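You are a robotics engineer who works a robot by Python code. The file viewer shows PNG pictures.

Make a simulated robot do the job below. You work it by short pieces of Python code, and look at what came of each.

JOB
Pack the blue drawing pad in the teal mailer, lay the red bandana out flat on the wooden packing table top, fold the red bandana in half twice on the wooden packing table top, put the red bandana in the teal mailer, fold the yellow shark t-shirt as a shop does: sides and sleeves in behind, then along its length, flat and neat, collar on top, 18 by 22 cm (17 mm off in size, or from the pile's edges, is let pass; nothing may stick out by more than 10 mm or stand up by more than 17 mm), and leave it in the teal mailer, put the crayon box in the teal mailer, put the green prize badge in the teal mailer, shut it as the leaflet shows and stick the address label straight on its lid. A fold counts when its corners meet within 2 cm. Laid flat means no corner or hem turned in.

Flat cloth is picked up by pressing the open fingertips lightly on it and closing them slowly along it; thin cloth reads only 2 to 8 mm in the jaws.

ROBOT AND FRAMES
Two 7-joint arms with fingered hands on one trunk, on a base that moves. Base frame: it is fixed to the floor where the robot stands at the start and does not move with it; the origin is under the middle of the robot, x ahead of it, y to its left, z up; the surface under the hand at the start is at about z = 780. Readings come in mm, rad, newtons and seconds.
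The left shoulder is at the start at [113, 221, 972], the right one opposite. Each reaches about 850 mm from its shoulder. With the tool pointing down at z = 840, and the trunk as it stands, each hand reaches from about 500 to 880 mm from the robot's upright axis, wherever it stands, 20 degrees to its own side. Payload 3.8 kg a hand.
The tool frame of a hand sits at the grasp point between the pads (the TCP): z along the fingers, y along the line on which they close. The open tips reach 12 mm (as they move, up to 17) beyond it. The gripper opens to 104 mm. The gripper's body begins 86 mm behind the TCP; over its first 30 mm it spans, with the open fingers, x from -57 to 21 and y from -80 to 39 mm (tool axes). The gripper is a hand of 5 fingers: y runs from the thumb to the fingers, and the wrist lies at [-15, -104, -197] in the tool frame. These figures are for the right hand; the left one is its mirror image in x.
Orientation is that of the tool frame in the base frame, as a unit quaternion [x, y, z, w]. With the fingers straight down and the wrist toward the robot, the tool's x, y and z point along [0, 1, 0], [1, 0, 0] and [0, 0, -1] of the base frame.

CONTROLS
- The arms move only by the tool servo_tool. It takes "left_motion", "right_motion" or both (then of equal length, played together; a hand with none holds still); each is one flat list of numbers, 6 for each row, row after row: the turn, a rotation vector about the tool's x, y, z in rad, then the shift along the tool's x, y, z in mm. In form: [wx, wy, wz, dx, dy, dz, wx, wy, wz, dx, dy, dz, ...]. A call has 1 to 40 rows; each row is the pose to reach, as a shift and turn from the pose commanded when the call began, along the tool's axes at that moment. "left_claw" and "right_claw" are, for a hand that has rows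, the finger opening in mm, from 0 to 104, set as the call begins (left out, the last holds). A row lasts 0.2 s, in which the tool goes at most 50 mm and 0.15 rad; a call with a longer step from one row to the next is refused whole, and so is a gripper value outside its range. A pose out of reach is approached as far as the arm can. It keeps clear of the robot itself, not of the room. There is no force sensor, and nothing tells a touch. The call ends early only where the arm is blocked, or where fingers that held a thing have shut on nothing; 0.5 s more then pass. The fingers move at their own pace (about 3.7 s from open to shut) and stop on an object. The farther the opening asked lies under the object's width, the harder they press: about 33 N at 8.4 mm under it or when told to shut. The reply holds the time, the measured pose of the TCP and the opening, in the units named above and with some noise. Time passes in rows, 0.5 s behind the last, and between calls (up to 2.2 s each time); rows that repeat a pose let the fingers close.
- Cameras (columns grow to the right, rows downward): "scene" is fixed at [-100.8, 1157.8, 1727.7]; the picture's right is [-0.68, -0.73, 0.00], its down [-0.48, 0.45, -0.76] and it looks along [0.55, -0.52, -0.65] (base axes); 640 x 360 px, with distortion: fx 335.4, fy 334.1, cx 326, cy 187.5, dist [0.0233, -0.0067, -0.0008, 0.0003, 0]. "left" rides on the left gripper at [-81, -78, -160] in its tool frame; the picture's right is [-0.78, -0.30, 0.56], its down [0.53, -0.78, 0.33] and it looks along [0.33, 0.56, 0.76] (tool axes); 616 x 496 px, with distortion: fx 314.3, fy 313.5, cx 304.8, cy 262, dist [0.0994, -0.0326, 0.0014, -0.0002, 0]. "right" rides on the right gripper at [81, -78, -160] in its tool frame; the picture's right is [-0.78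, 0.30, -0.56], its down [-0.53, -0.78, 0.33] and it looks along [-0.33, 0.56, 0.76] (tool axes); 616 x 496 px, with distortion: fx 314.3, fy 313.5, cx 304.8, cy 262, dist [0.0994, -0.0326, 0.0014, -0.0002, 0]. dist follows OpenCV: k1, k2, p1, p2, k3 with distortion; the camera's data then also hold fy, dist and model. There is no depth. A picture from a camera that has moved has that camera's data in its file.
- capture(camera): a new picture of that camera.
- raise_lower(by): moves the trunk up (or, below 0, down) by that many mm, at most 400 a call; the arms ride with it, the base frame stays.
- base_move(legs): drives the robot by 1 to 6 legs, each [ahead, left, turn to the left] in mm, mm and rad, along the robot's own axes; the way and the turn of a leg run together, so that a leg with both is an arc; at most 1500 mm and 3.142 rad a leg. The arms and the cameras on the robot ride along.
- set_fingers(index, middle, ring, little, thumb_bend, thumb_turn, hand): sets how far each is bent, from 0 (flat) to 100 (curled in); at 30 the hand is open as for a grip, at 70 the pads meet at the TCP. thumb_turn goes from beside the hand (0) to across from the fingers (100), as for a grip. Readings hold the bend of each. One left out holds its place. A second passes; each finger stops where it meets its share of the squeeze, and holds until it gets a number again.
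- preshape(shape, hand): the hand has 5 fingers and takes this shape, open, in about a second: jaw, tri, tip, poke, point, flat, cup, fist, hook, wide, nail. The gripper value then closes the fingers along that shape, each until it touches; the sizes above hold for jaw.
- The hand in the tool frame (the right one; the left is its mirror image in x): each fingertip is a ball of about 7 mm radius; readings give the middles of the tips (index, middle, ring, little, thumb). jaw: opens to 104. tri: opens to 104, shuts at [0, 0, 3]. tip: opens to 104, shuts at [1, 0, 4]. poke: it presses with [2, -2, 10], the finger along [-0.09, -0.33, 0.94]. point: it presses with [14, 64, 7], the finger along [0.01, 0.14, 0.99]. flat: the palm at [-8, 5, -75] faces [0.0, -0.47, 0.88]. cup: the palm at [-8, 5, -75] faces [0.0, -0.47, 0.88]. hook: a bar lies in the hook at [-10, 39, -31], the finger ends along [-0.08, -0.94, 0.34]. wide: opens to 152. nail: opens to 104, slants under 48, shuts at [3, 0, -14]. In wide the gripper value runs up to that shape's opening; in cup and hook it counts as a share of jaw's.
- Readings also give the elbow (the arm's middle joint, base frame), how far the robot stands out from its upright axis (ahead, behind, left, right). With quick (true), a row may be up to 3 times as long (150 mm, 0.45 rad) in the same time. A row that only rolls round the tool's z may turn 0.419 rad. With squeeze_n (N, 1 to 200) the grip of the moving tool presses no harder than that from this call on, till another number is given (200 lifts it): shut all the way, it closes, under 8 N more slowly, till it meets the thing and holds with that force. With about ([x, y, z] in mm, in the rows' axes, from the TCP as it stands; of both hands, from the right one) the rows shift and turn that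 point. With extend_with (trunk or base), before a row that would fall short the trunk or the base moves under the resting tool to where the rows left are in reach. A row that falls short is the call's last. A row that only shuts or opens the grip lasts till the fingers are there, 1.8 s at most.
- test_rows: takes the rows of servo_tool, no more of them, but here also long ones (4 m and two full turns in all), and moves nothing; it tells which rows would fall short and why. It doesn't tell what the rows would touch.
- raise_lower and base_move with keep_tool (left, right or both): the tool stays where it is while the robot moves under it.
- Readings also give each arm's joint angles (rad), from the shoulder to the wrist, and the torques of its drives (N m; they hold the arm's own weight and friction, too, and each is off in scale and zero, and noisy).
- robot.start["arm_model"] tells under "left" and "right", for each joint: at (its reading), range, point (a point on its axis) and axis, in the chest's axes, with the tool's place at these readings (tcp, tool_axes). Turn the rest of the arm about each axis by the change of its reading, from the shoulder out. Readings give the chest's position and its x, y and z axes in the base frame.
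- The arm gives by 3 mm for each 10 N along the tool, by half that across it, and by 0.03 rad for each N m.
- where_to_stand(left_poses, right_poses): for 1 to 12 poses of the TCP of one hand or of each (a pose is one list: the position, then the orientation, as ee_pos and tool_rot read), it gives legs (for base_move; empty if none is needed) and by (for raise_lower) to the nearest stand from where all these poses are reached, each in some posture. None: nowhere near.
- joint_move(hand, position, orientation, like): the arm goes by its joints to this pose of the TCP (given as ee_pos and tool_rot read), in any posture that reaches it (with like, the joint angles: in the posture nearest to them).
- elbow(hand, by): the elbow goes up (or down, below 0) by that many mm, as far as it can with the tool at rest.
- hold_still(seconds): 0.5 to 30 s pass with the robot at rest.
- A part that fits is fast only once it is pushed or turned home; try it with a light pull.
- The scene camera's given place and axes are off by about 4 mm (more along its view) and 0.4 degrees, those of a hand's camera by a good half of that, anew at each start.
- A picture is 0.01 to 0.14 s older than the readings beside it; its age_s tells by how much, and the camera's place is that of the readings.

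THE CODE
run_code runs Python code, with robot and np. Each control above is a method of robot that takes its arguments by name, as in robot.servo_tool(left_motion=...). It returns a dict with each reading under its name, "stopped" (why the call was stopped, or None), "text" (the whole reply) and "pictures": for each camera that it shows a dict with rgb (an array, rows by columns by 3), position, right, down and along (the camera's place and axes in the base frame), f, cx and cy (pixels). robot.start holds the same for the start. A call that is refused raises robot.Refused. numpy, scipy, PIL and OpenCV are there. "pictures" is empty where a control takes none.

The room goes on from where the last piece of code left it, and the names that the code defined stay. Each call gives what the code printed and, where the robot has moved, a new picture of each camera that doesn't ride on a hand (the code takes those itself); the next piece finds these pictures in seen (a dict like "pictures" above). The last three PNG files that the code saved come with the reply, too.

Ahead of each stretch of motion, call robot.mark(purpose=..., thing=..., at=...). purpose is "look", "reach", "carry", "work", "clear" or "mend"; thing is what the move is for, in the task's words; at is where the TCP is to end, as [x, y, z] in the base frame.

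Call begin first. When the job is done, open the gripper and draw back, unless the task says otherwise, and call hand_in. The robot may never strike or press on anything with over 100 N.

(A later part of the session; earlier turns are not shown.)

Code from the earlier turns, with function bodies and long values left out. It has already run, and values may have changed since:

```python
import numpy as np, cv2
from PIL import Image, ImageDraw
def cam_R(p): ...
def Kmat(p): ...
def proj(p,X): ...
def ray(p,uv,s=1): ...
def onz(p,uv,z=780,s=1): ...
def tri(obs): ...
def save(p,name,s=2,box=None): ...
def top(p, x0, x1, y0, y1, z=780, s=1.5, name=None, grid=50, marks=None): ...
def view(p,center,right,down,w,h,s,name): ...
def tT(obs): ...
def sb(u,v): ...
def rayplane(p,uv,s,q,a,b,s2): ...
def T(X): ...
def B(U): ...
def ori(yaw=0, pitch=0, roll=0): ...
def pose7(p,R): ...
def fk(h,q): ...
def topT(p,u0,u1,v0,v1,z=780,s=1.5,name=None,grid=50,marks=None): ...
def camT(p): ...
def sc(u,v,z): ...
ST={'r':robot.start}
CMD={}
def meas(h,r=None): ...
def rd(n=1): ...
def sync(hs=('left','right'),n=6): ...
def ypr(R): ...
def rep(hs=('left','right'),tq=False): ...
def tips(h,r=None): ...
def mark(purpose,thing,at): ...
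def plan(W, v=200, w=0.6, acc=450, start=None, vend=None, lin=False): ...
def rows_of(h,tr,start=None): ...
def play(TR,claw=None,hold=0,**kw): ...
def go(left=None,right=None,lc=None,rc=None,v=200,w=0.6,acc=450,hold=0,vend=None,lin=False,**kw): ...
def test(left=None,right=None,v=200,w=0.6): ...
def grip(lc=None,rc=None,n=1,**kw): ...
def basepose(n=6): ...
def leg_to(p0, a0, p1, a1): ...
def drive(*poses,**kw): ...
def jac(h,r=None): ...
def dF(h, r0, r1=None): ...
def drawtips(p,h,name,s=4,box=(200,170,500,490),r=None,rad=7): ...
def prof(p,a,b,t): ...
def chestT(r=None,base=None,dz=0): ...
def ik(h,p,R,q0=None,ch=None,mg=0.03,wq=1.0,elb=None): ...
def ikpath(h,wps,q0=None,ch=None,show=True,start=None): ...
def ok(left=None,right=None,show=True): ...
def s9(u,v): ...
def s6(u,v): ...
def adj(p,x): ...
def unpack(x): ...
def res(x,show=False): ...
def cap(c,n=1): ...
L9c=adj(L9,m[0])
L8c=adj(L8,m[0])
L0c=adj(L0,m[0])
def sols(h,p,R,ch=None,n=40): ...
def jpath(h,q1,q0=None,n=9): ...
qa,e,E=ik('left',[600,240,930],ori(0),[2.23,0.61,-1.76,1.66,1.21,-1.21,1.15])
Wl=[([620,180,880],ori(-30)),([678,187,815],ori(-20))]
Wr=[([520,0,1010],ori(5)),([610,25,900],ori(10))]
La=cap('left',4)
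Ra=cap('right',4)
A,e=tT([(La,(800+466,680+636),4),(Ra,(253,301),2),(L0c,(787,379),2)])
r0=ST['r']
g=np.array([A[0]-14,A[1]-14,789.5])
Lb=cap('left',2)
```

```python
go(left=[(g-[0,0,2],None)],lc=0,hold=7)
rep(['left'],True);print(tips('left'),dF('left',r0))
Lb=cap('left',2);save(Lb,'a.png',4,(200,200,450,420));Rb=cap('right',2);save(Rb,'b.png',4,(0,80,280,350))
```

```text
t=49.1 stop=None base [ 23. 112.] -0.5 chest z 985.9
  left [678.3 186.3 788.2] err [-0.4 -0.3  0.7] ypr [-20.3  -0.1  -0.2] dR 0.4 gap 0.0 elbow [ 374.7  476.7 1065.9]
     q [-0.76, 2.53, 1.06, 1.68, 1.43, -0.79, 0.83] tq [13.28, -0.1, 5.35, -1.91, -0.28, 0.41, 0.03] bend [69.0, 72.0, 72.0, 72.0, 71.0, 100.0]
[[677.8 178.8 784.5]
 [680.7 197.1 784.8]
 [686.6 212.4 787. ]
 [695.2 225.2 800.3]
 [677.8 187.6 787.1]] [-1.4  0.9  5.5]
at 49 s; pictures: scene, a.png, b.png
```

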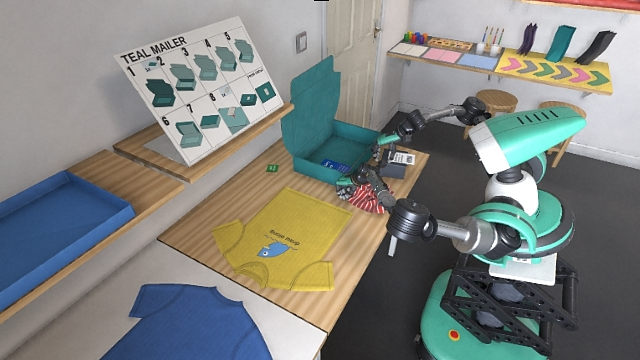

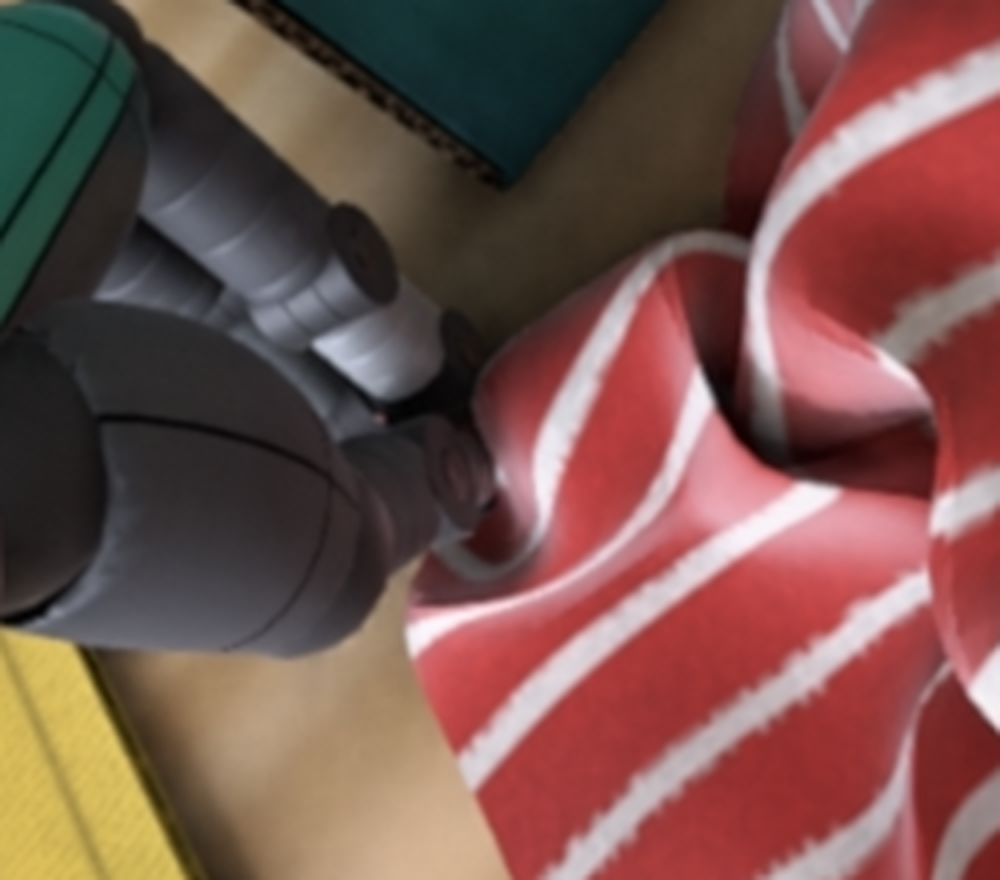

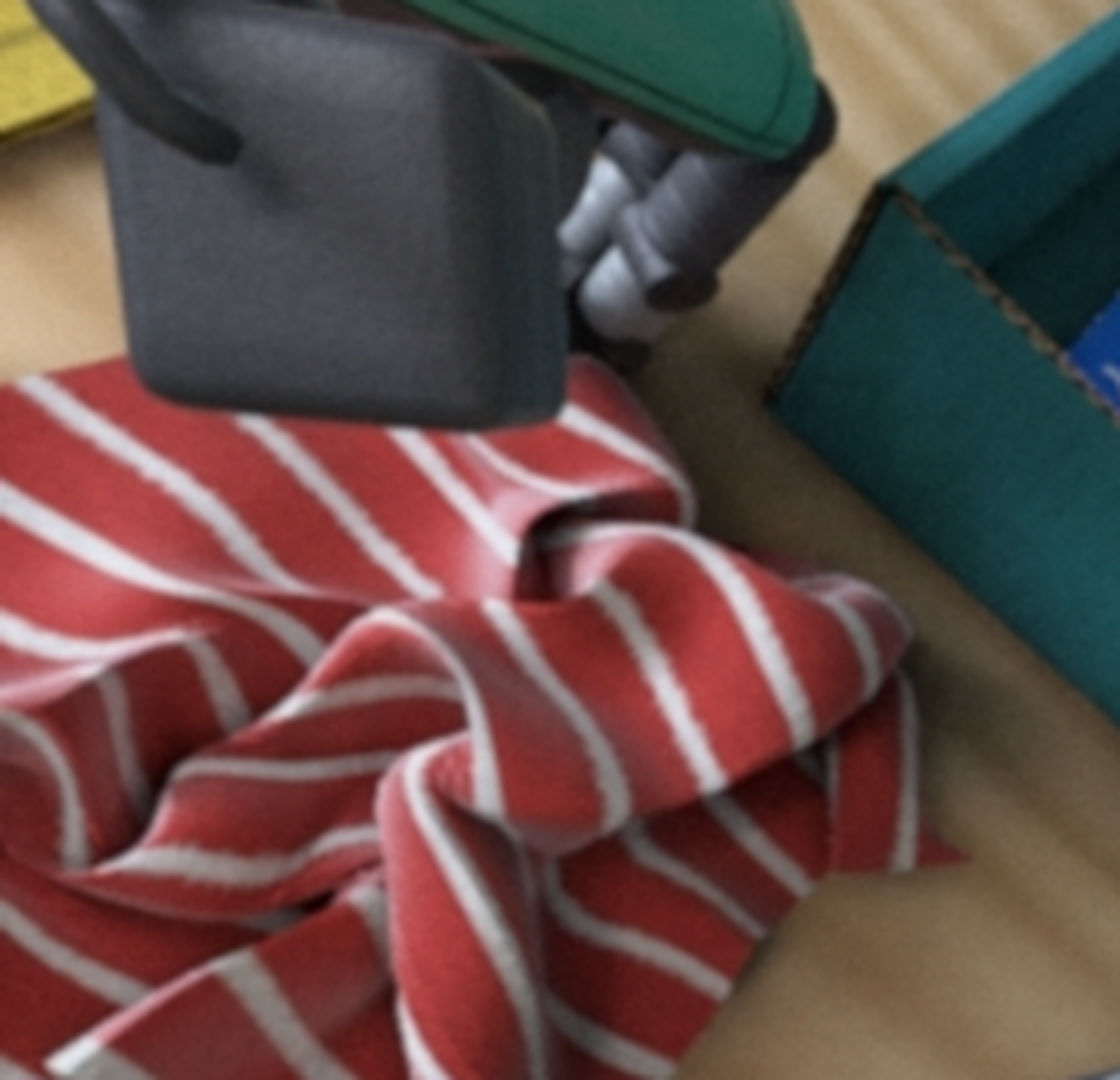

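```python
Wl=[([676,192,805],None),([665,228,835],ori(-25))]
mark('work','red bandana',Wl[-1][0])
if ok(left=Wl): go(left=Wl,v=80)
rep(['left'],True);print(tips('left'))
Lb=cap('left',2);save(Lb,'a.png',3,(200,170,616,496));Rb=cap('right',2);save(Rb,'b.png',3,(0,60,380,460))
```

```text
t=50.9 stop=None base [ 23.1 112. ] -0.5 chest z 985.7
  left [665.5 227.6 833.7] err [ 0.5 -0.4 -1.3] ypr [-24.8   0.   -0.2] dR 0.3 gap 0.0 elbow [ 343.5  513.8 1073.1]
     q [-0.68, 2.38, 1.09, 1.74, 1.58, -0.84, 0.58] tq [14.34, 1.22, 7.44, -2.81, -0.29, 0.6, 0.02] bend [69.0, 72.0, 72.0, 72.0, 71.0, 100.0]
[[664.5 220.2 830. ]
 [667.3 237.6 830.5]
 [676.6 253.9 833. ]
 [685.4 265.1 845.9]
 [665.1 228.9 832.6]]
at 51 s; pictures: scene, a.png, b.png
```

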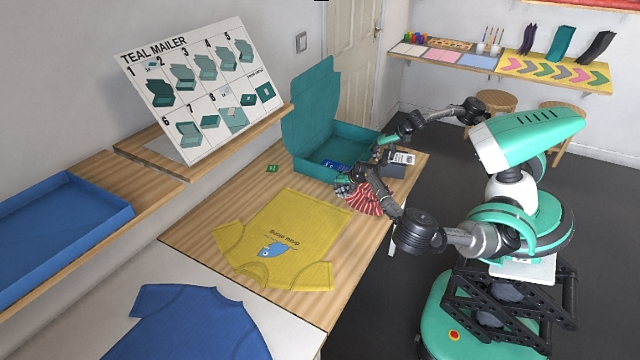

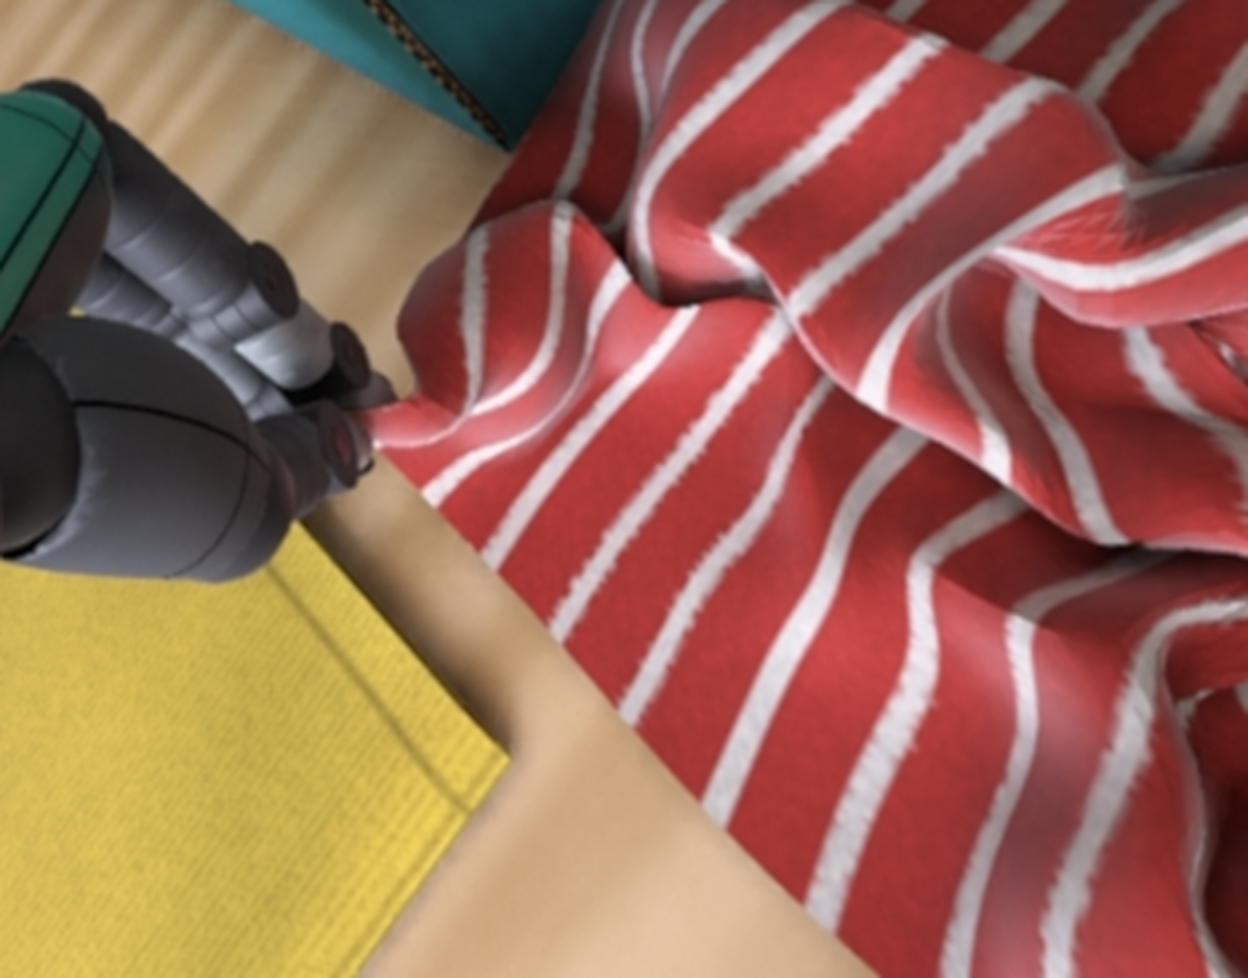

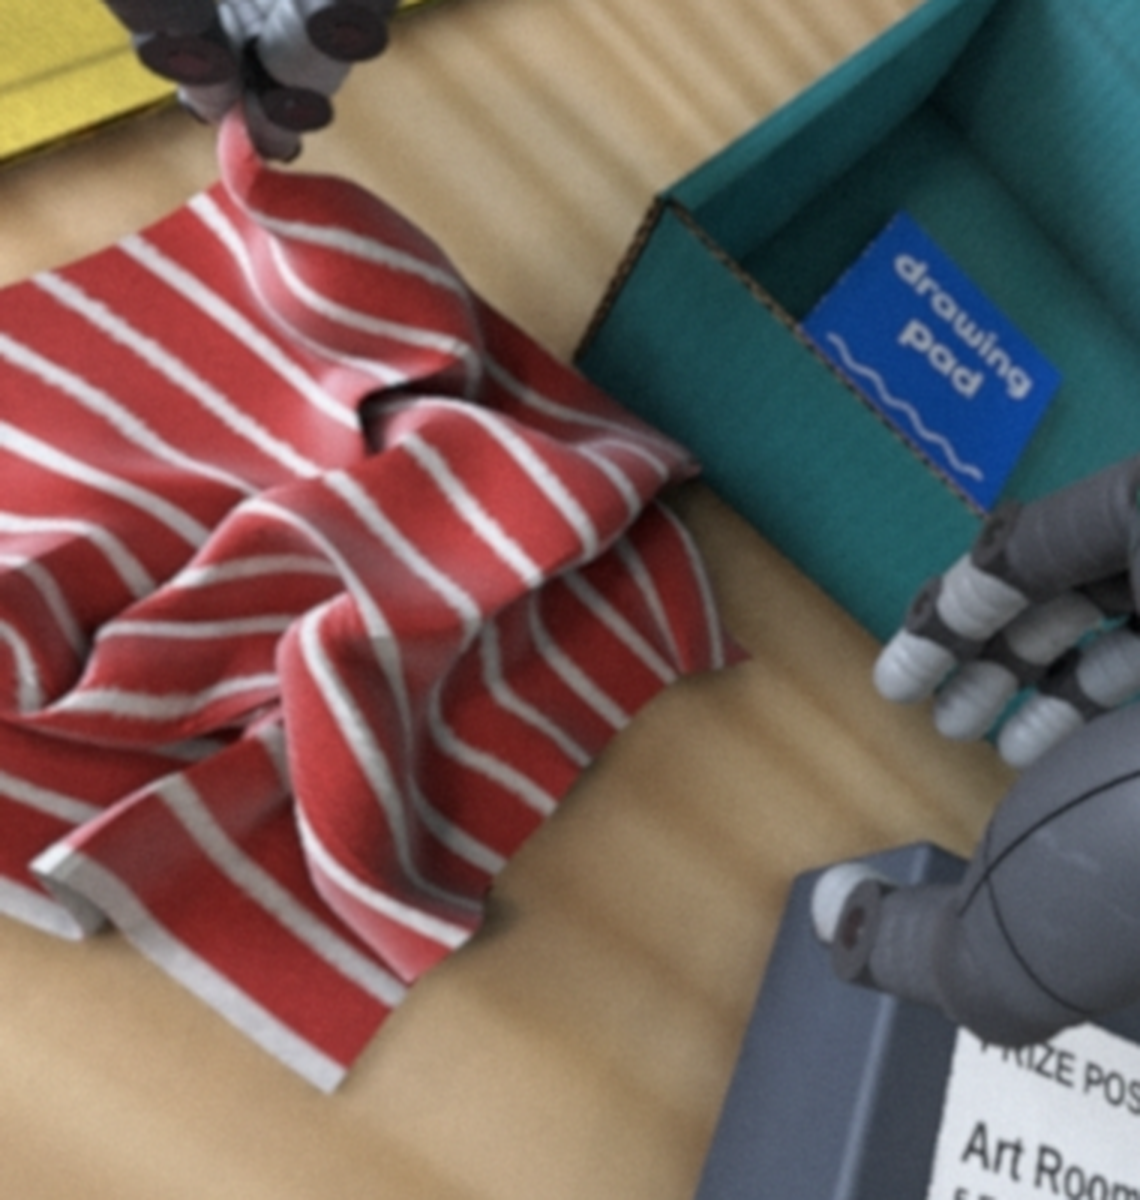

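```python
Lb=cap('left',4);Rb=cap('right',4)
print(T(onz(Rb,(750,657+180),782,3)),T(onz(Rb,(332,1092+180),782,3)))
def two(ps,u0,u1,v0,v1,z=783,s=3,name='a.png',grid=20,marks=None):
    ims=[]
    for p in ps:
        topT(p,u0,u1,v0,v1,z=z,s=s,name='/tmp/t.png',grid=grid,marks=marks);ims.append(np.array(Image.open('/tmp/t.png')))
    Image.fromarray(np.hstack(ims)).save(name)
two([Lb,Rb],500,740,-30,230)
```

```text
[674.1  43.8 782. ] [524.1  59.9 782. ]
at 51 s; pictures: t.png, a.png
```

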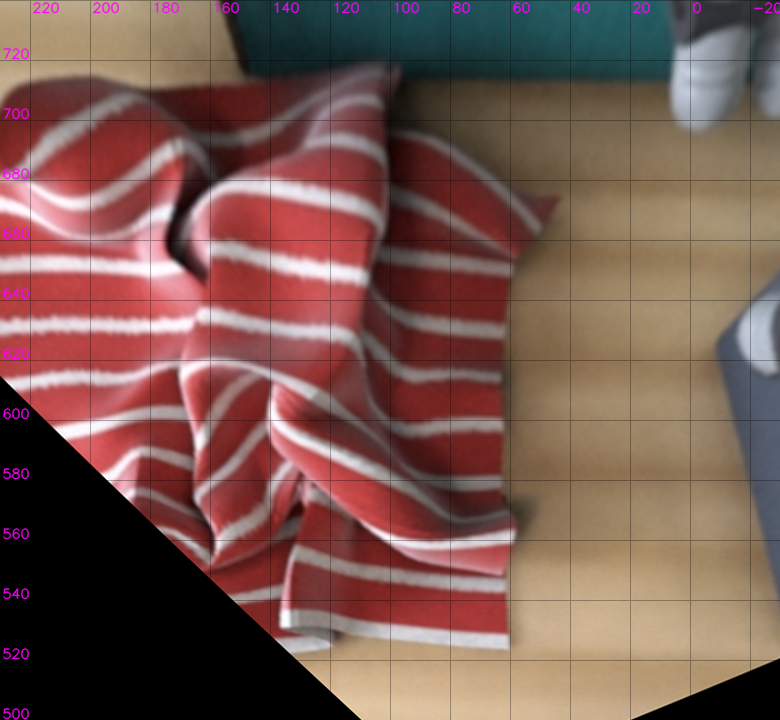

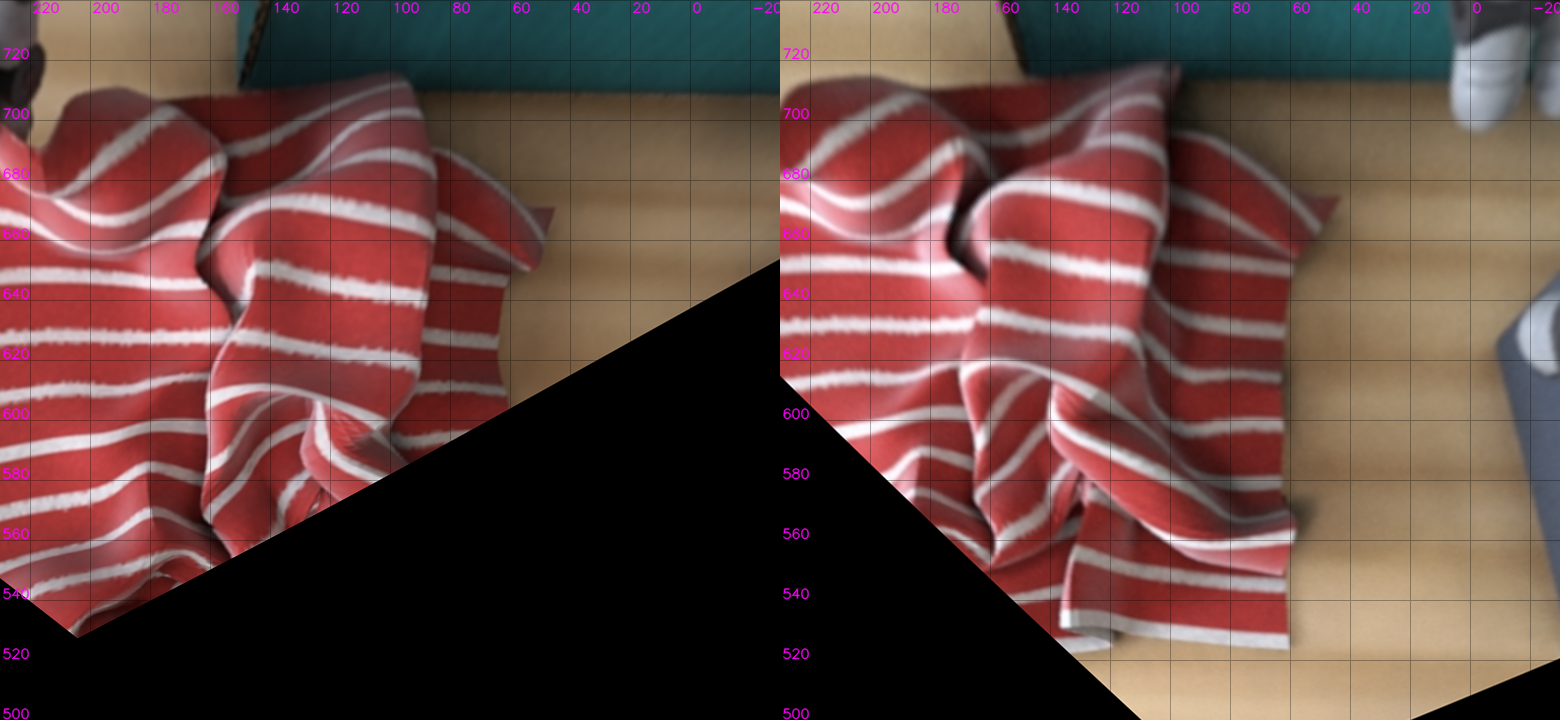

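```python
def intool(h,p,uv,s,x):
    P0,R=meas(h);q=camT(p);o=(q['position']-P0)@R;d=ray(q,uv,s)@R
    return o+d*(x-o[0])/d[0]
print([intool('right',Ra,uv,2,7) for uv in [(665,470),(615,520),(605,565),(775,415)]])
pl=CMD['left'][0]
Wr=[([645,48,850],ori(-3)),([660,54,812],ori(-10))];Wl=[(pl,ori(-35)),(pl,ori(-43))]
mark('reach','red bandana',Wr[-1][0])
if ok(left=Wl,right=Wr): go(left=Wl,right=Wr,rc=27,v=90,squeeze_n=25)
rep()
Rc=cap('right',3);two([cap('left',2),Rc],600,740,-30,130,s=5,marks=list(tips('right')));save(Rc,'b.png',4,(170,170,450,420))
```

```text
[array([  7. ,  53.2, -17.6]), array([ 7. , 42.2,  5.4]), array([ 7. , 21.6,  0.5]), array([  7. ,  46.8, -65.5])]
t=53.5 stop=None base [ 23.1 112. ] -0.5 chest z 985.8
  left [664.7 228.2 833.6] err [-0.3  0.2 -1.4] ypr [-43.  -0.   0.] dR 0.0 gap 0.0 elbow [ 346.1  521.6 1052.7]
  right [659.9  54.4 812.2] err [-0.1  0.4  0.2] ypr [-9.8 -0.2  0. ] dR 0.2 gap 25.8 elbow [ 400.8 -233.8 1017.2]
at 54 s; pictures: scene, t.png, a.png, b.png
```

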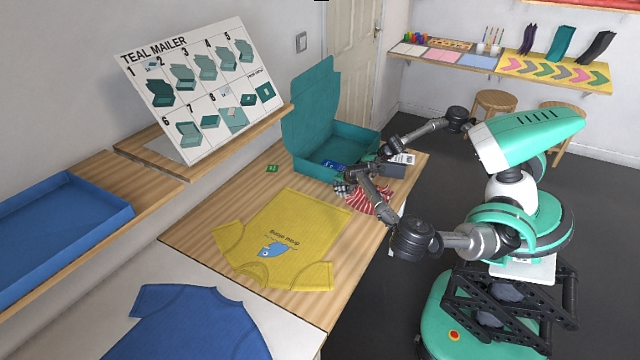

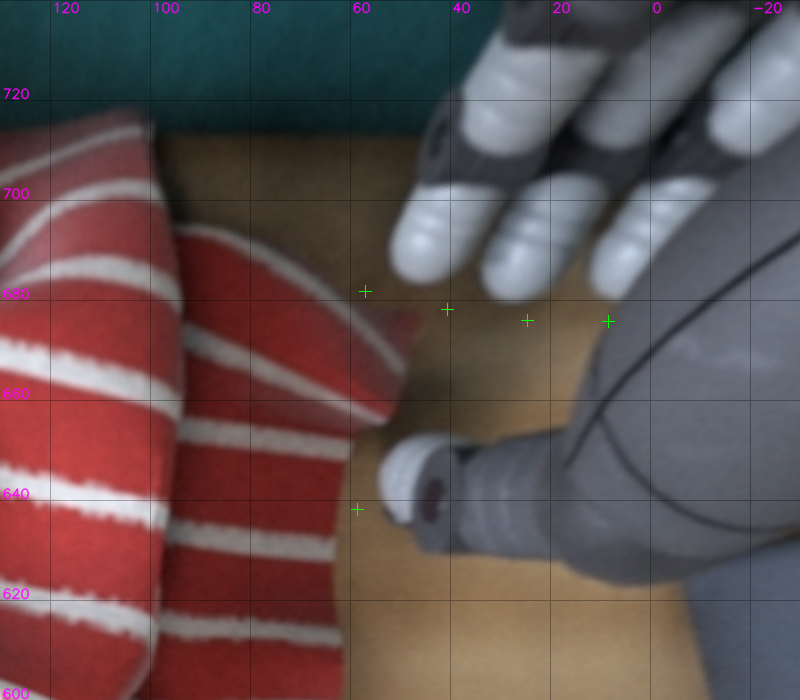

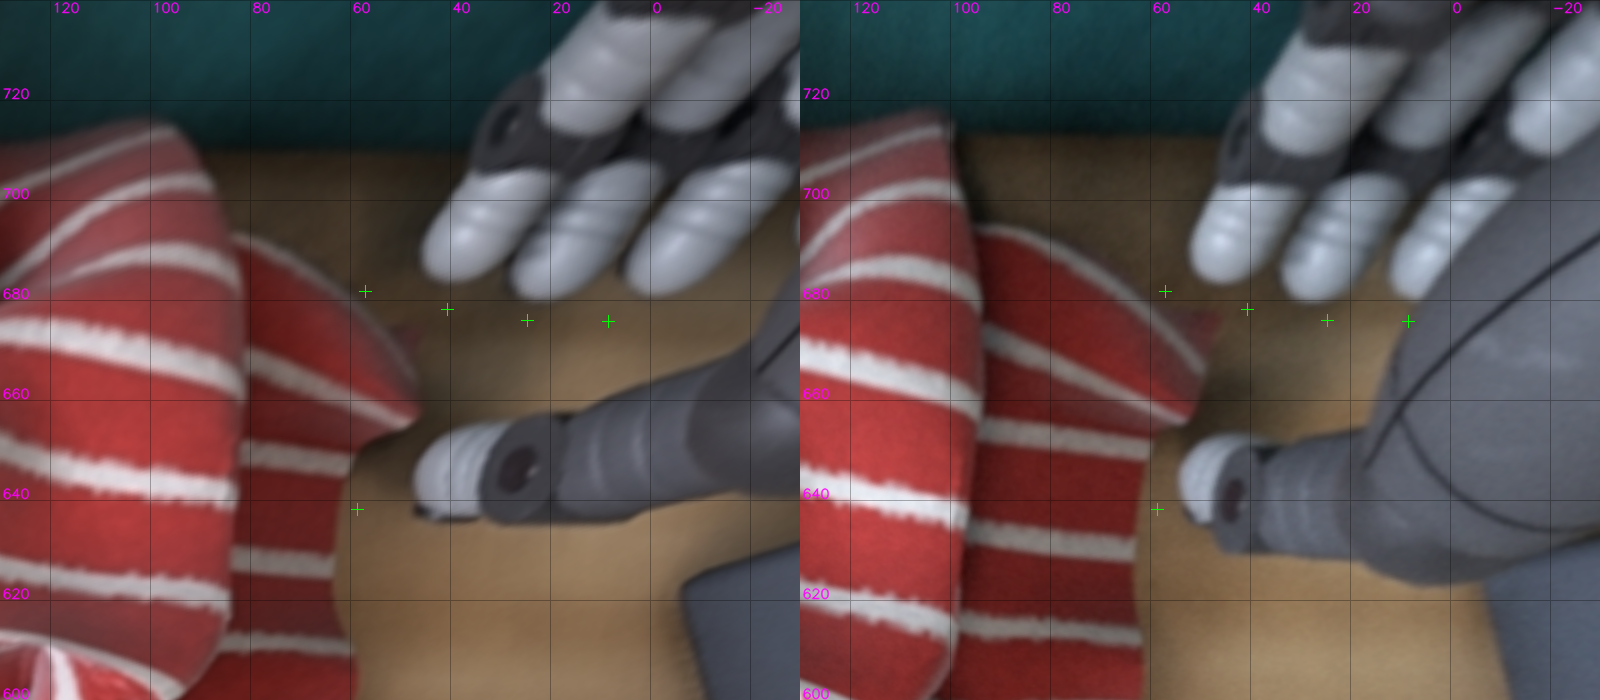

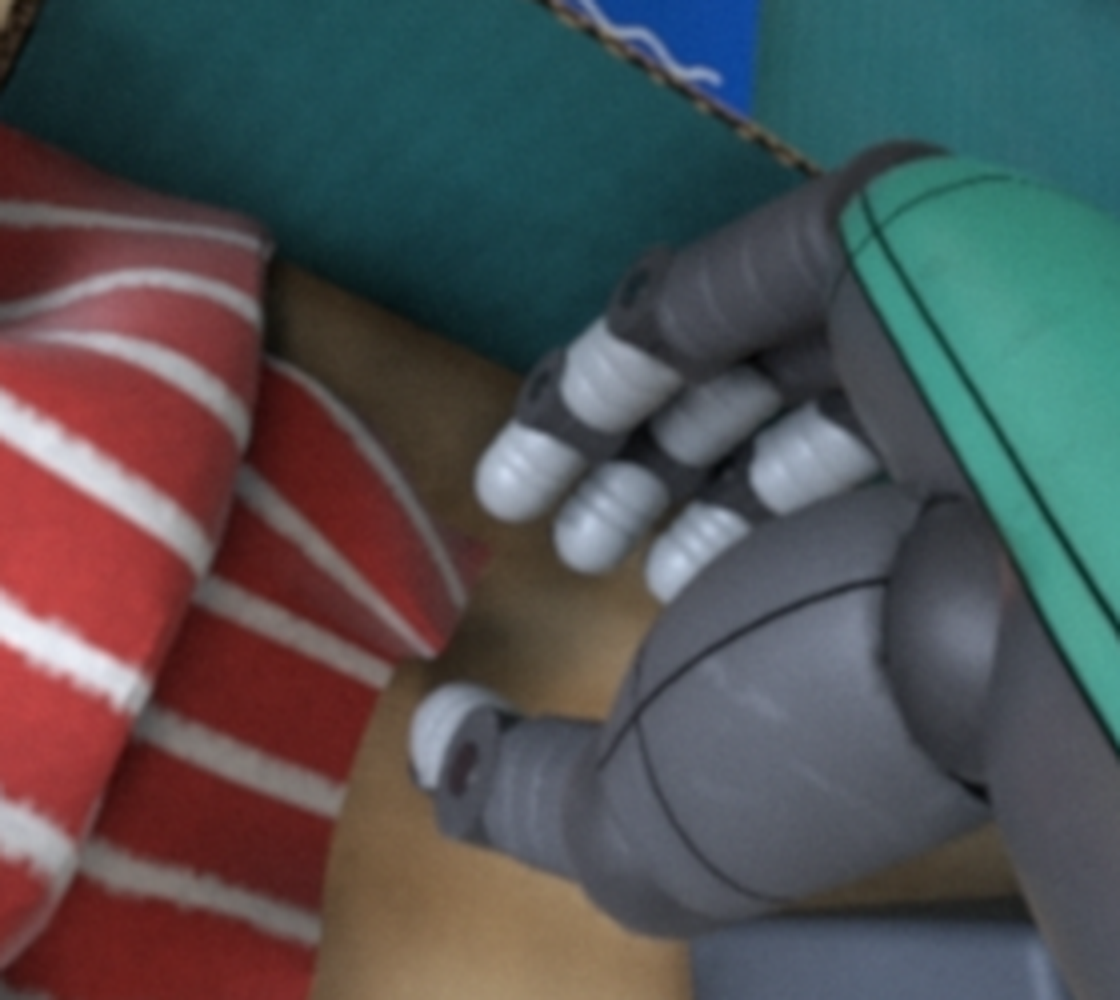

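```python
r0=ST['r']
mark('reach','red bandana',[661,62,788])
go(right=[([661,62,802],None),([661,62,788],None)],v=50)
rep(['right'],True);print(tips('right'),dF('right',r0))
grip(rc=0,n=6)
rep(['right'],True);print(tips('right'),dF('right',r0))
save(cap('left',2),'a.png',4,(330,0,616,260));save(cap('right',2),'b.png',4,(170,170,450,420))
```

```text
t=54.8 stop=None base [ 23.  111.9] -0.5 chest z 986.2
  right [661.2  62.3 793.8] err [0.2 0.3 5.8] ypr [-10.    0.1   0.2] dR 0.3 gap 26.5 elbow [ 405.  -227.  1008.1]
     q [2.09, 0.51, -1.69, 1.7, -2.09, 1.39, -1.7] tq [9.77, 0.26, 4.93, 0.09, 0.24, 0.09, -0.04] bend [60.0, 60.0, 59.0, 60.0, 59.0, 100.0]
[[682.1  65.3 790.4]
 [679.5  48.3 789.7]
 [677.2  32.4 793.6]
 [676.9  16.2 805.4]
 [639.4  66.5 790.7]] [-1.4 -0.7 10.1]
t=57.3 stop=None base [ 23.1 112. ] -0.5 chest z 986.0
  right [661.1  63.4 793.7] err [0.1 1.4 5.7] ypr [-9.8  0.2  0.3] dR 0.4 gap 0.0 elbow [ 405.  -227.  1008.1]
     q [2.09, 0.51, -1.69, 1.7, -2.09, 1.39, -1.7] tq [10.39, 0.33, 4.64, -0.11, 0.13, 0.52, -0.03] bend [70.0, 72.0, 72.0, 72.0, 70.0, 100.0]
[[665.   69.7 789.8]
 [658.6  53.9 791.4]
 [655.6  37.1 792.3]
 [655.8  20.4 805.5]
 [654.7  63.6 791.8]] [-1.   0.2  9.4]
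at 57 s; pictures: scene, a.png, b.png
```

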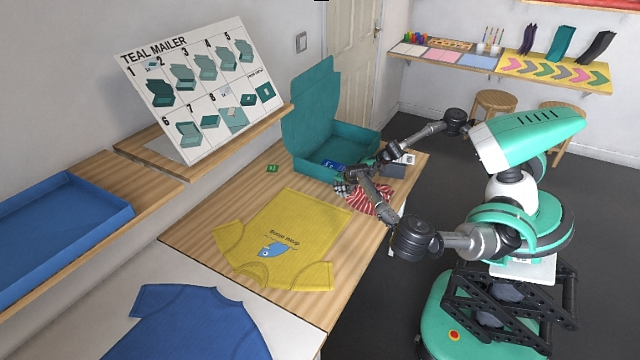

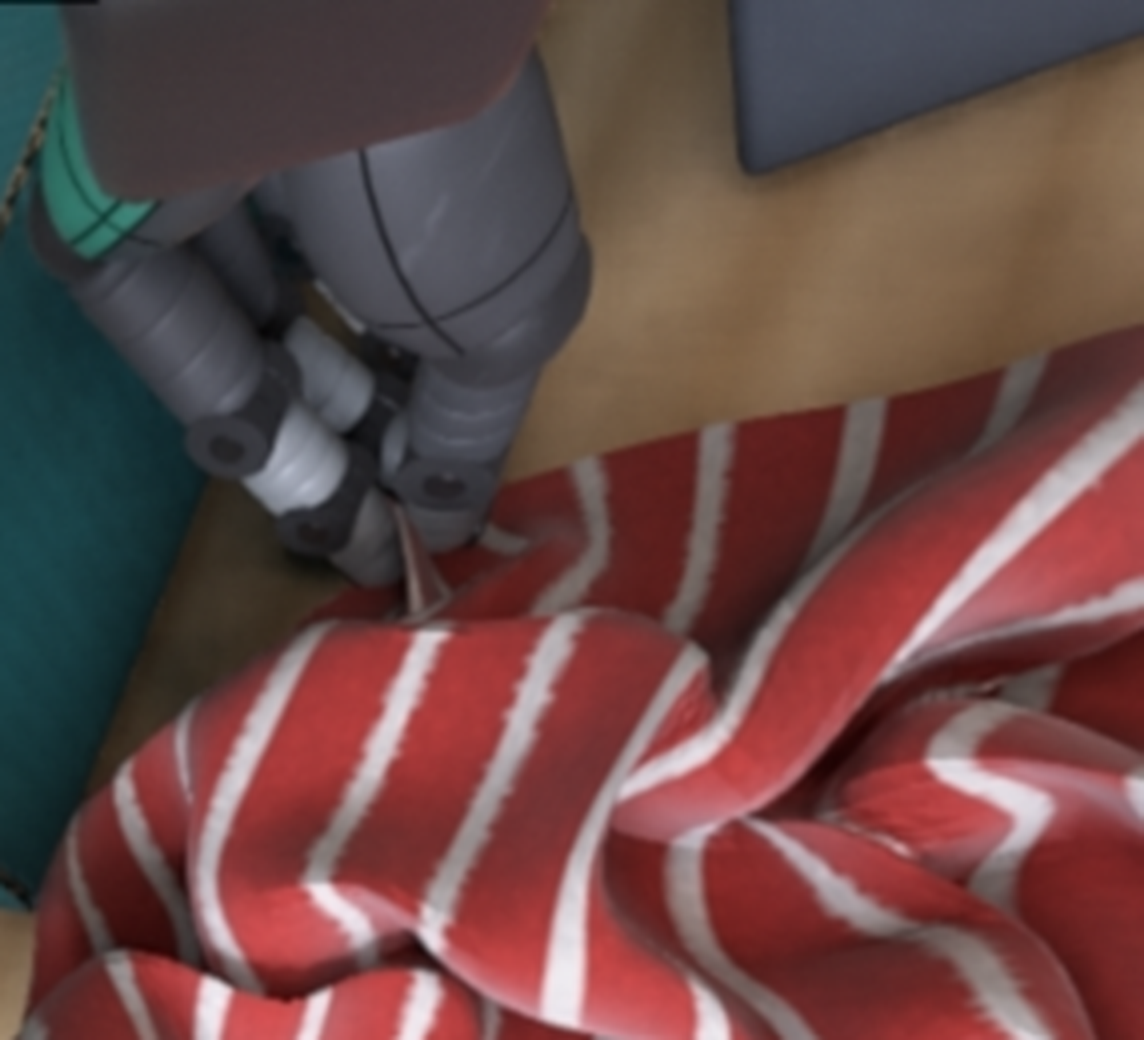

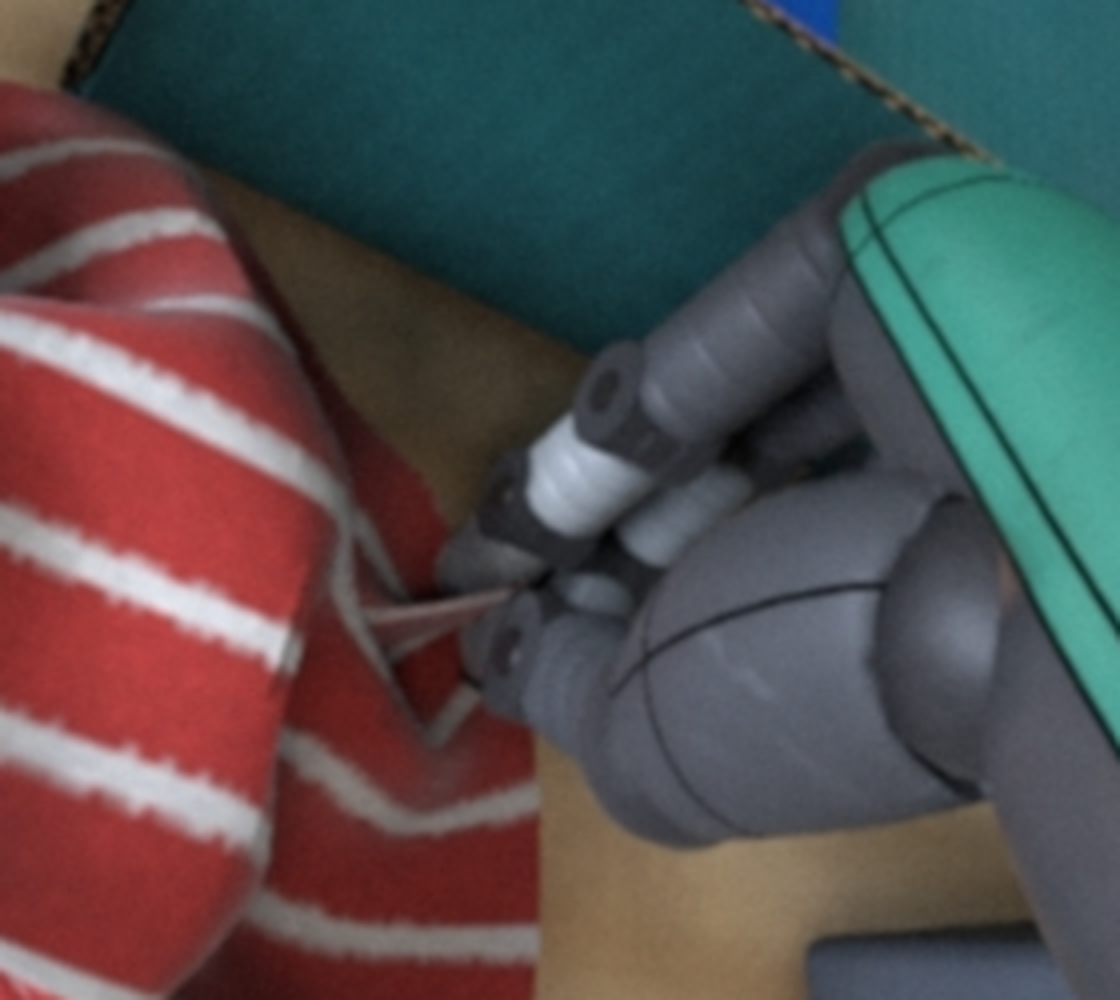

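```python
Wl=[([660,228,860],ori(-38)),([650,227,960],ori(-22)),([650,226,1045],ori(-15))]
Wr=[([658,55,850],ori(-6)),([650,32,960],ori(6)),([650,26,1049],ori(10))]
mark('work','red bandana',Wl[-1][0])
if ok(left=Wl,right=Wr): go(left=Wl,right=Wr,v=170)
rep(tq=True)
save(cap('left',2),'a.png');save(cap('right',2),'b.png');save(cap('scene',4),'c.png',6,(290,70,470,240))
```

```text
t=59.7 stop=None base [ 23.  111.9] -0.5 chest z 986.6
  left [ 649.1  226.1 1044.1] err [-0.9  0.1 -0.9] ypr [-15.3  -0.1  -0.2] dR 0.4 gap 0.0 elbow [ 320.6  481.1 1145.8]
     q [-0.4, 2.51, 1.26, 1.48, 1.84, -1.26, 0.56] tq [14.23, 1.32, 6.25, -3.87, -0.39, 0.65, 0.0] bend [69.0, 72.0, 72.0, 72.0, 71.0, 100.0]
  right [ 649.3   26.5 1049.8] err [-0.7  0.5  0.8] ypr [10.   0.   0.2] dR 0.2 gap 0.0 elbow [ 369.6 -239.8 1098.1]
     q [2.42, 0.55, -1.41, 1.44, -1.65, 1.54, -2.41] tq [14.54, 0.4, 7.3, -0.9, -0.44, -0.38, 0.07] bend [70.0, 72.0, 72.0, 72.0, 70.0, 100.0]
at 63 s; pictures: scene, a.png, b.png, c.png
```

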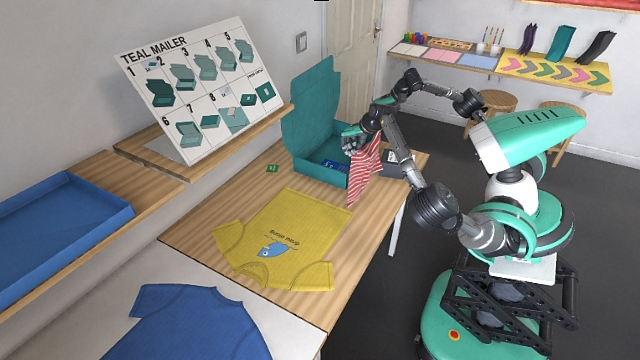

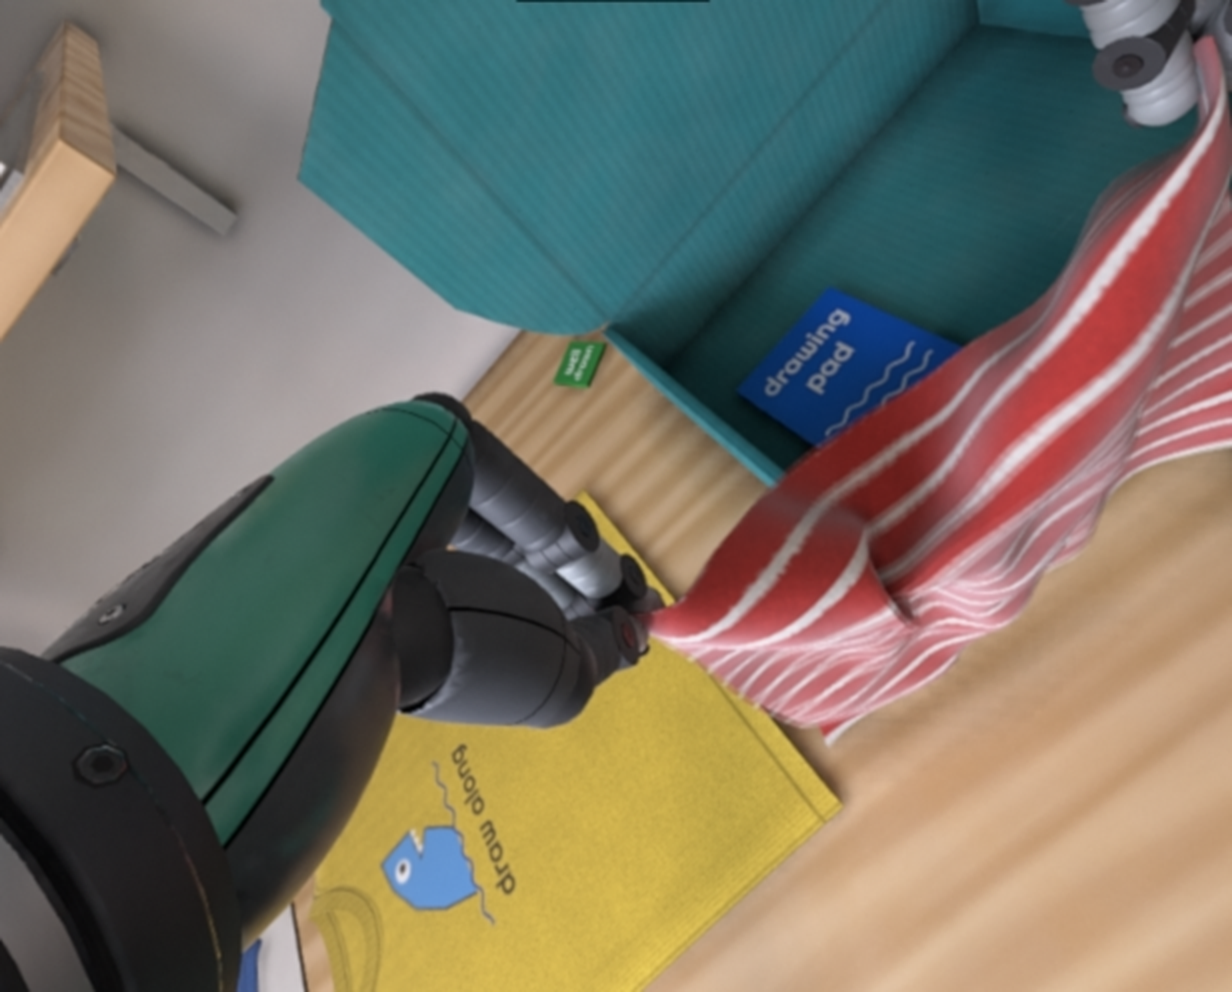

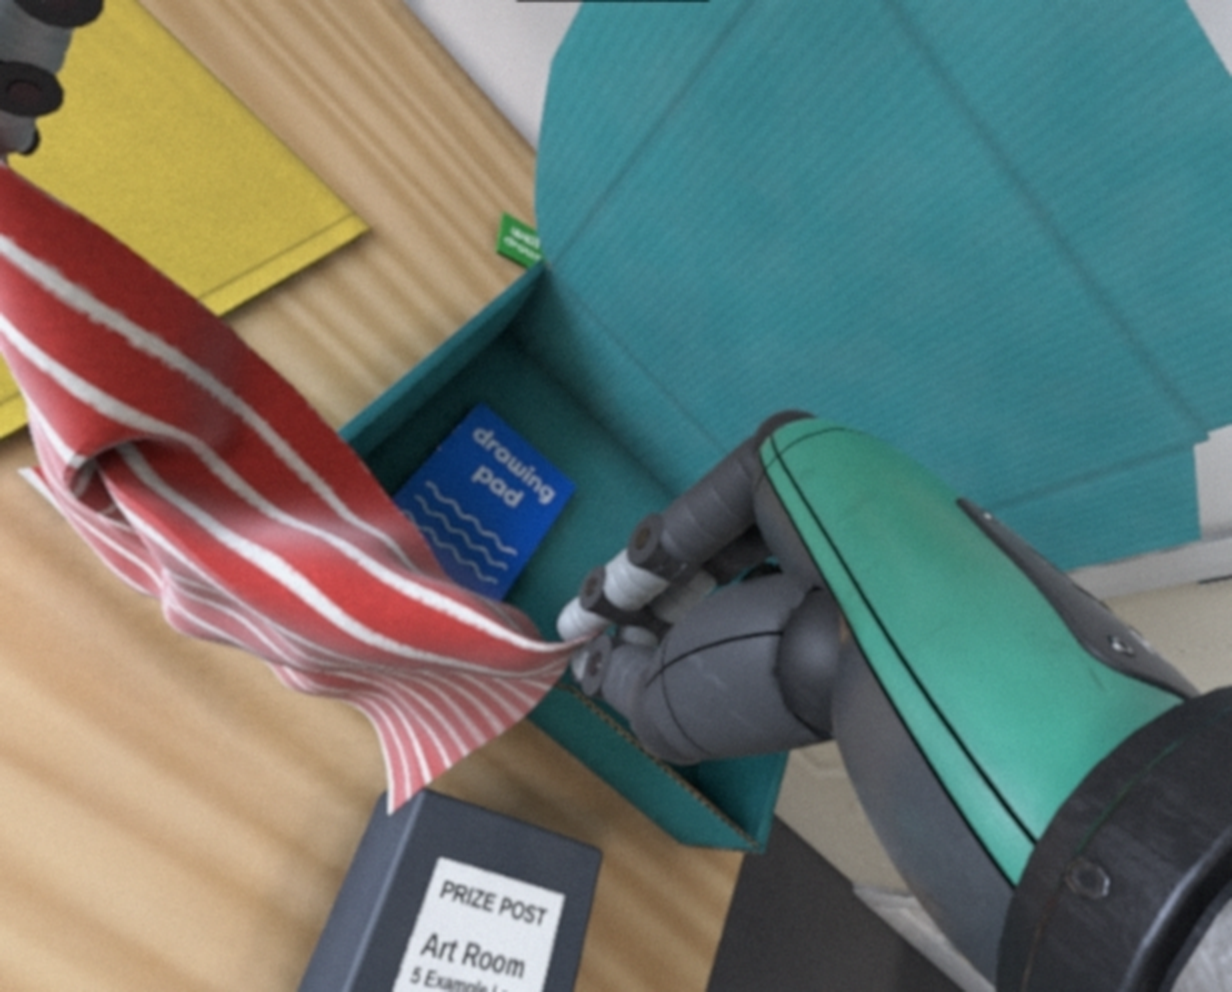

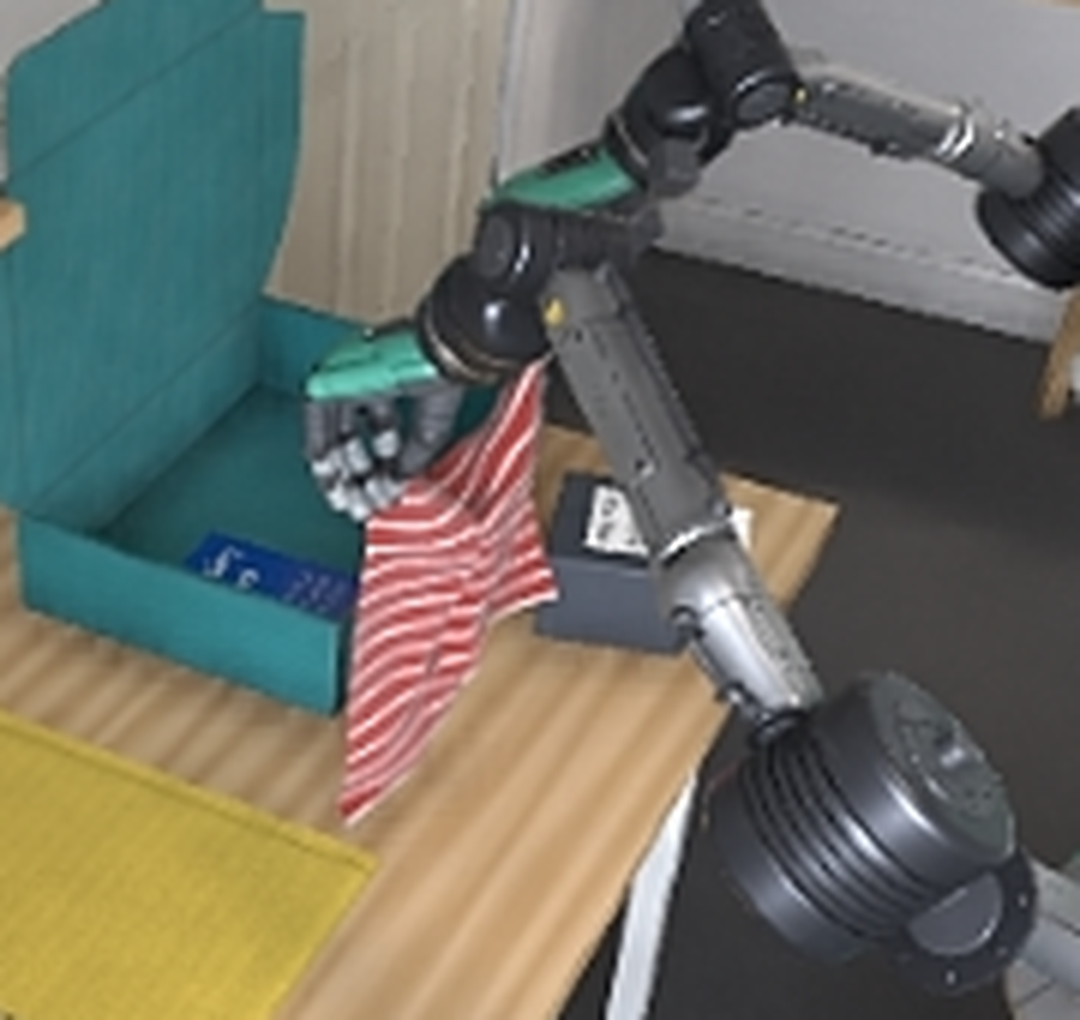

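```python
Ld=cap('left',3);Rd=cap('right',3);Sd=cap('scene',6)
def sbx(p,box,s,u,v): return (p,(box[0]*s+u,box[1]*s+v),s)
print('D',tT([(Ld,(830,745),2),(Rd,(20,470),2),sbx(Sd,(290,70),6,347,828)]))
print('C',tT([(Rd,(392,815),2),sbx(Sd,(290,70),6,557,598)]))
ims=[view(camT(p),[640,126,930],[0,-1,0],[0,0,-1],300,300,1.7,None) for p in [Ld,Rd,Sd]]
Image.fromarray(np.hstack(ims)).save('a.png')
save(Ld,'b.png',4,(290,130,616,400))
```

```text
D (array([653.6, 247.9, 782.6]), [3.5, 3.3, 0.3])
C (array([613.3, -11.6, 818.5]), [0.7, 0.7])
at 69 s; pictures: a.png, b.png
```

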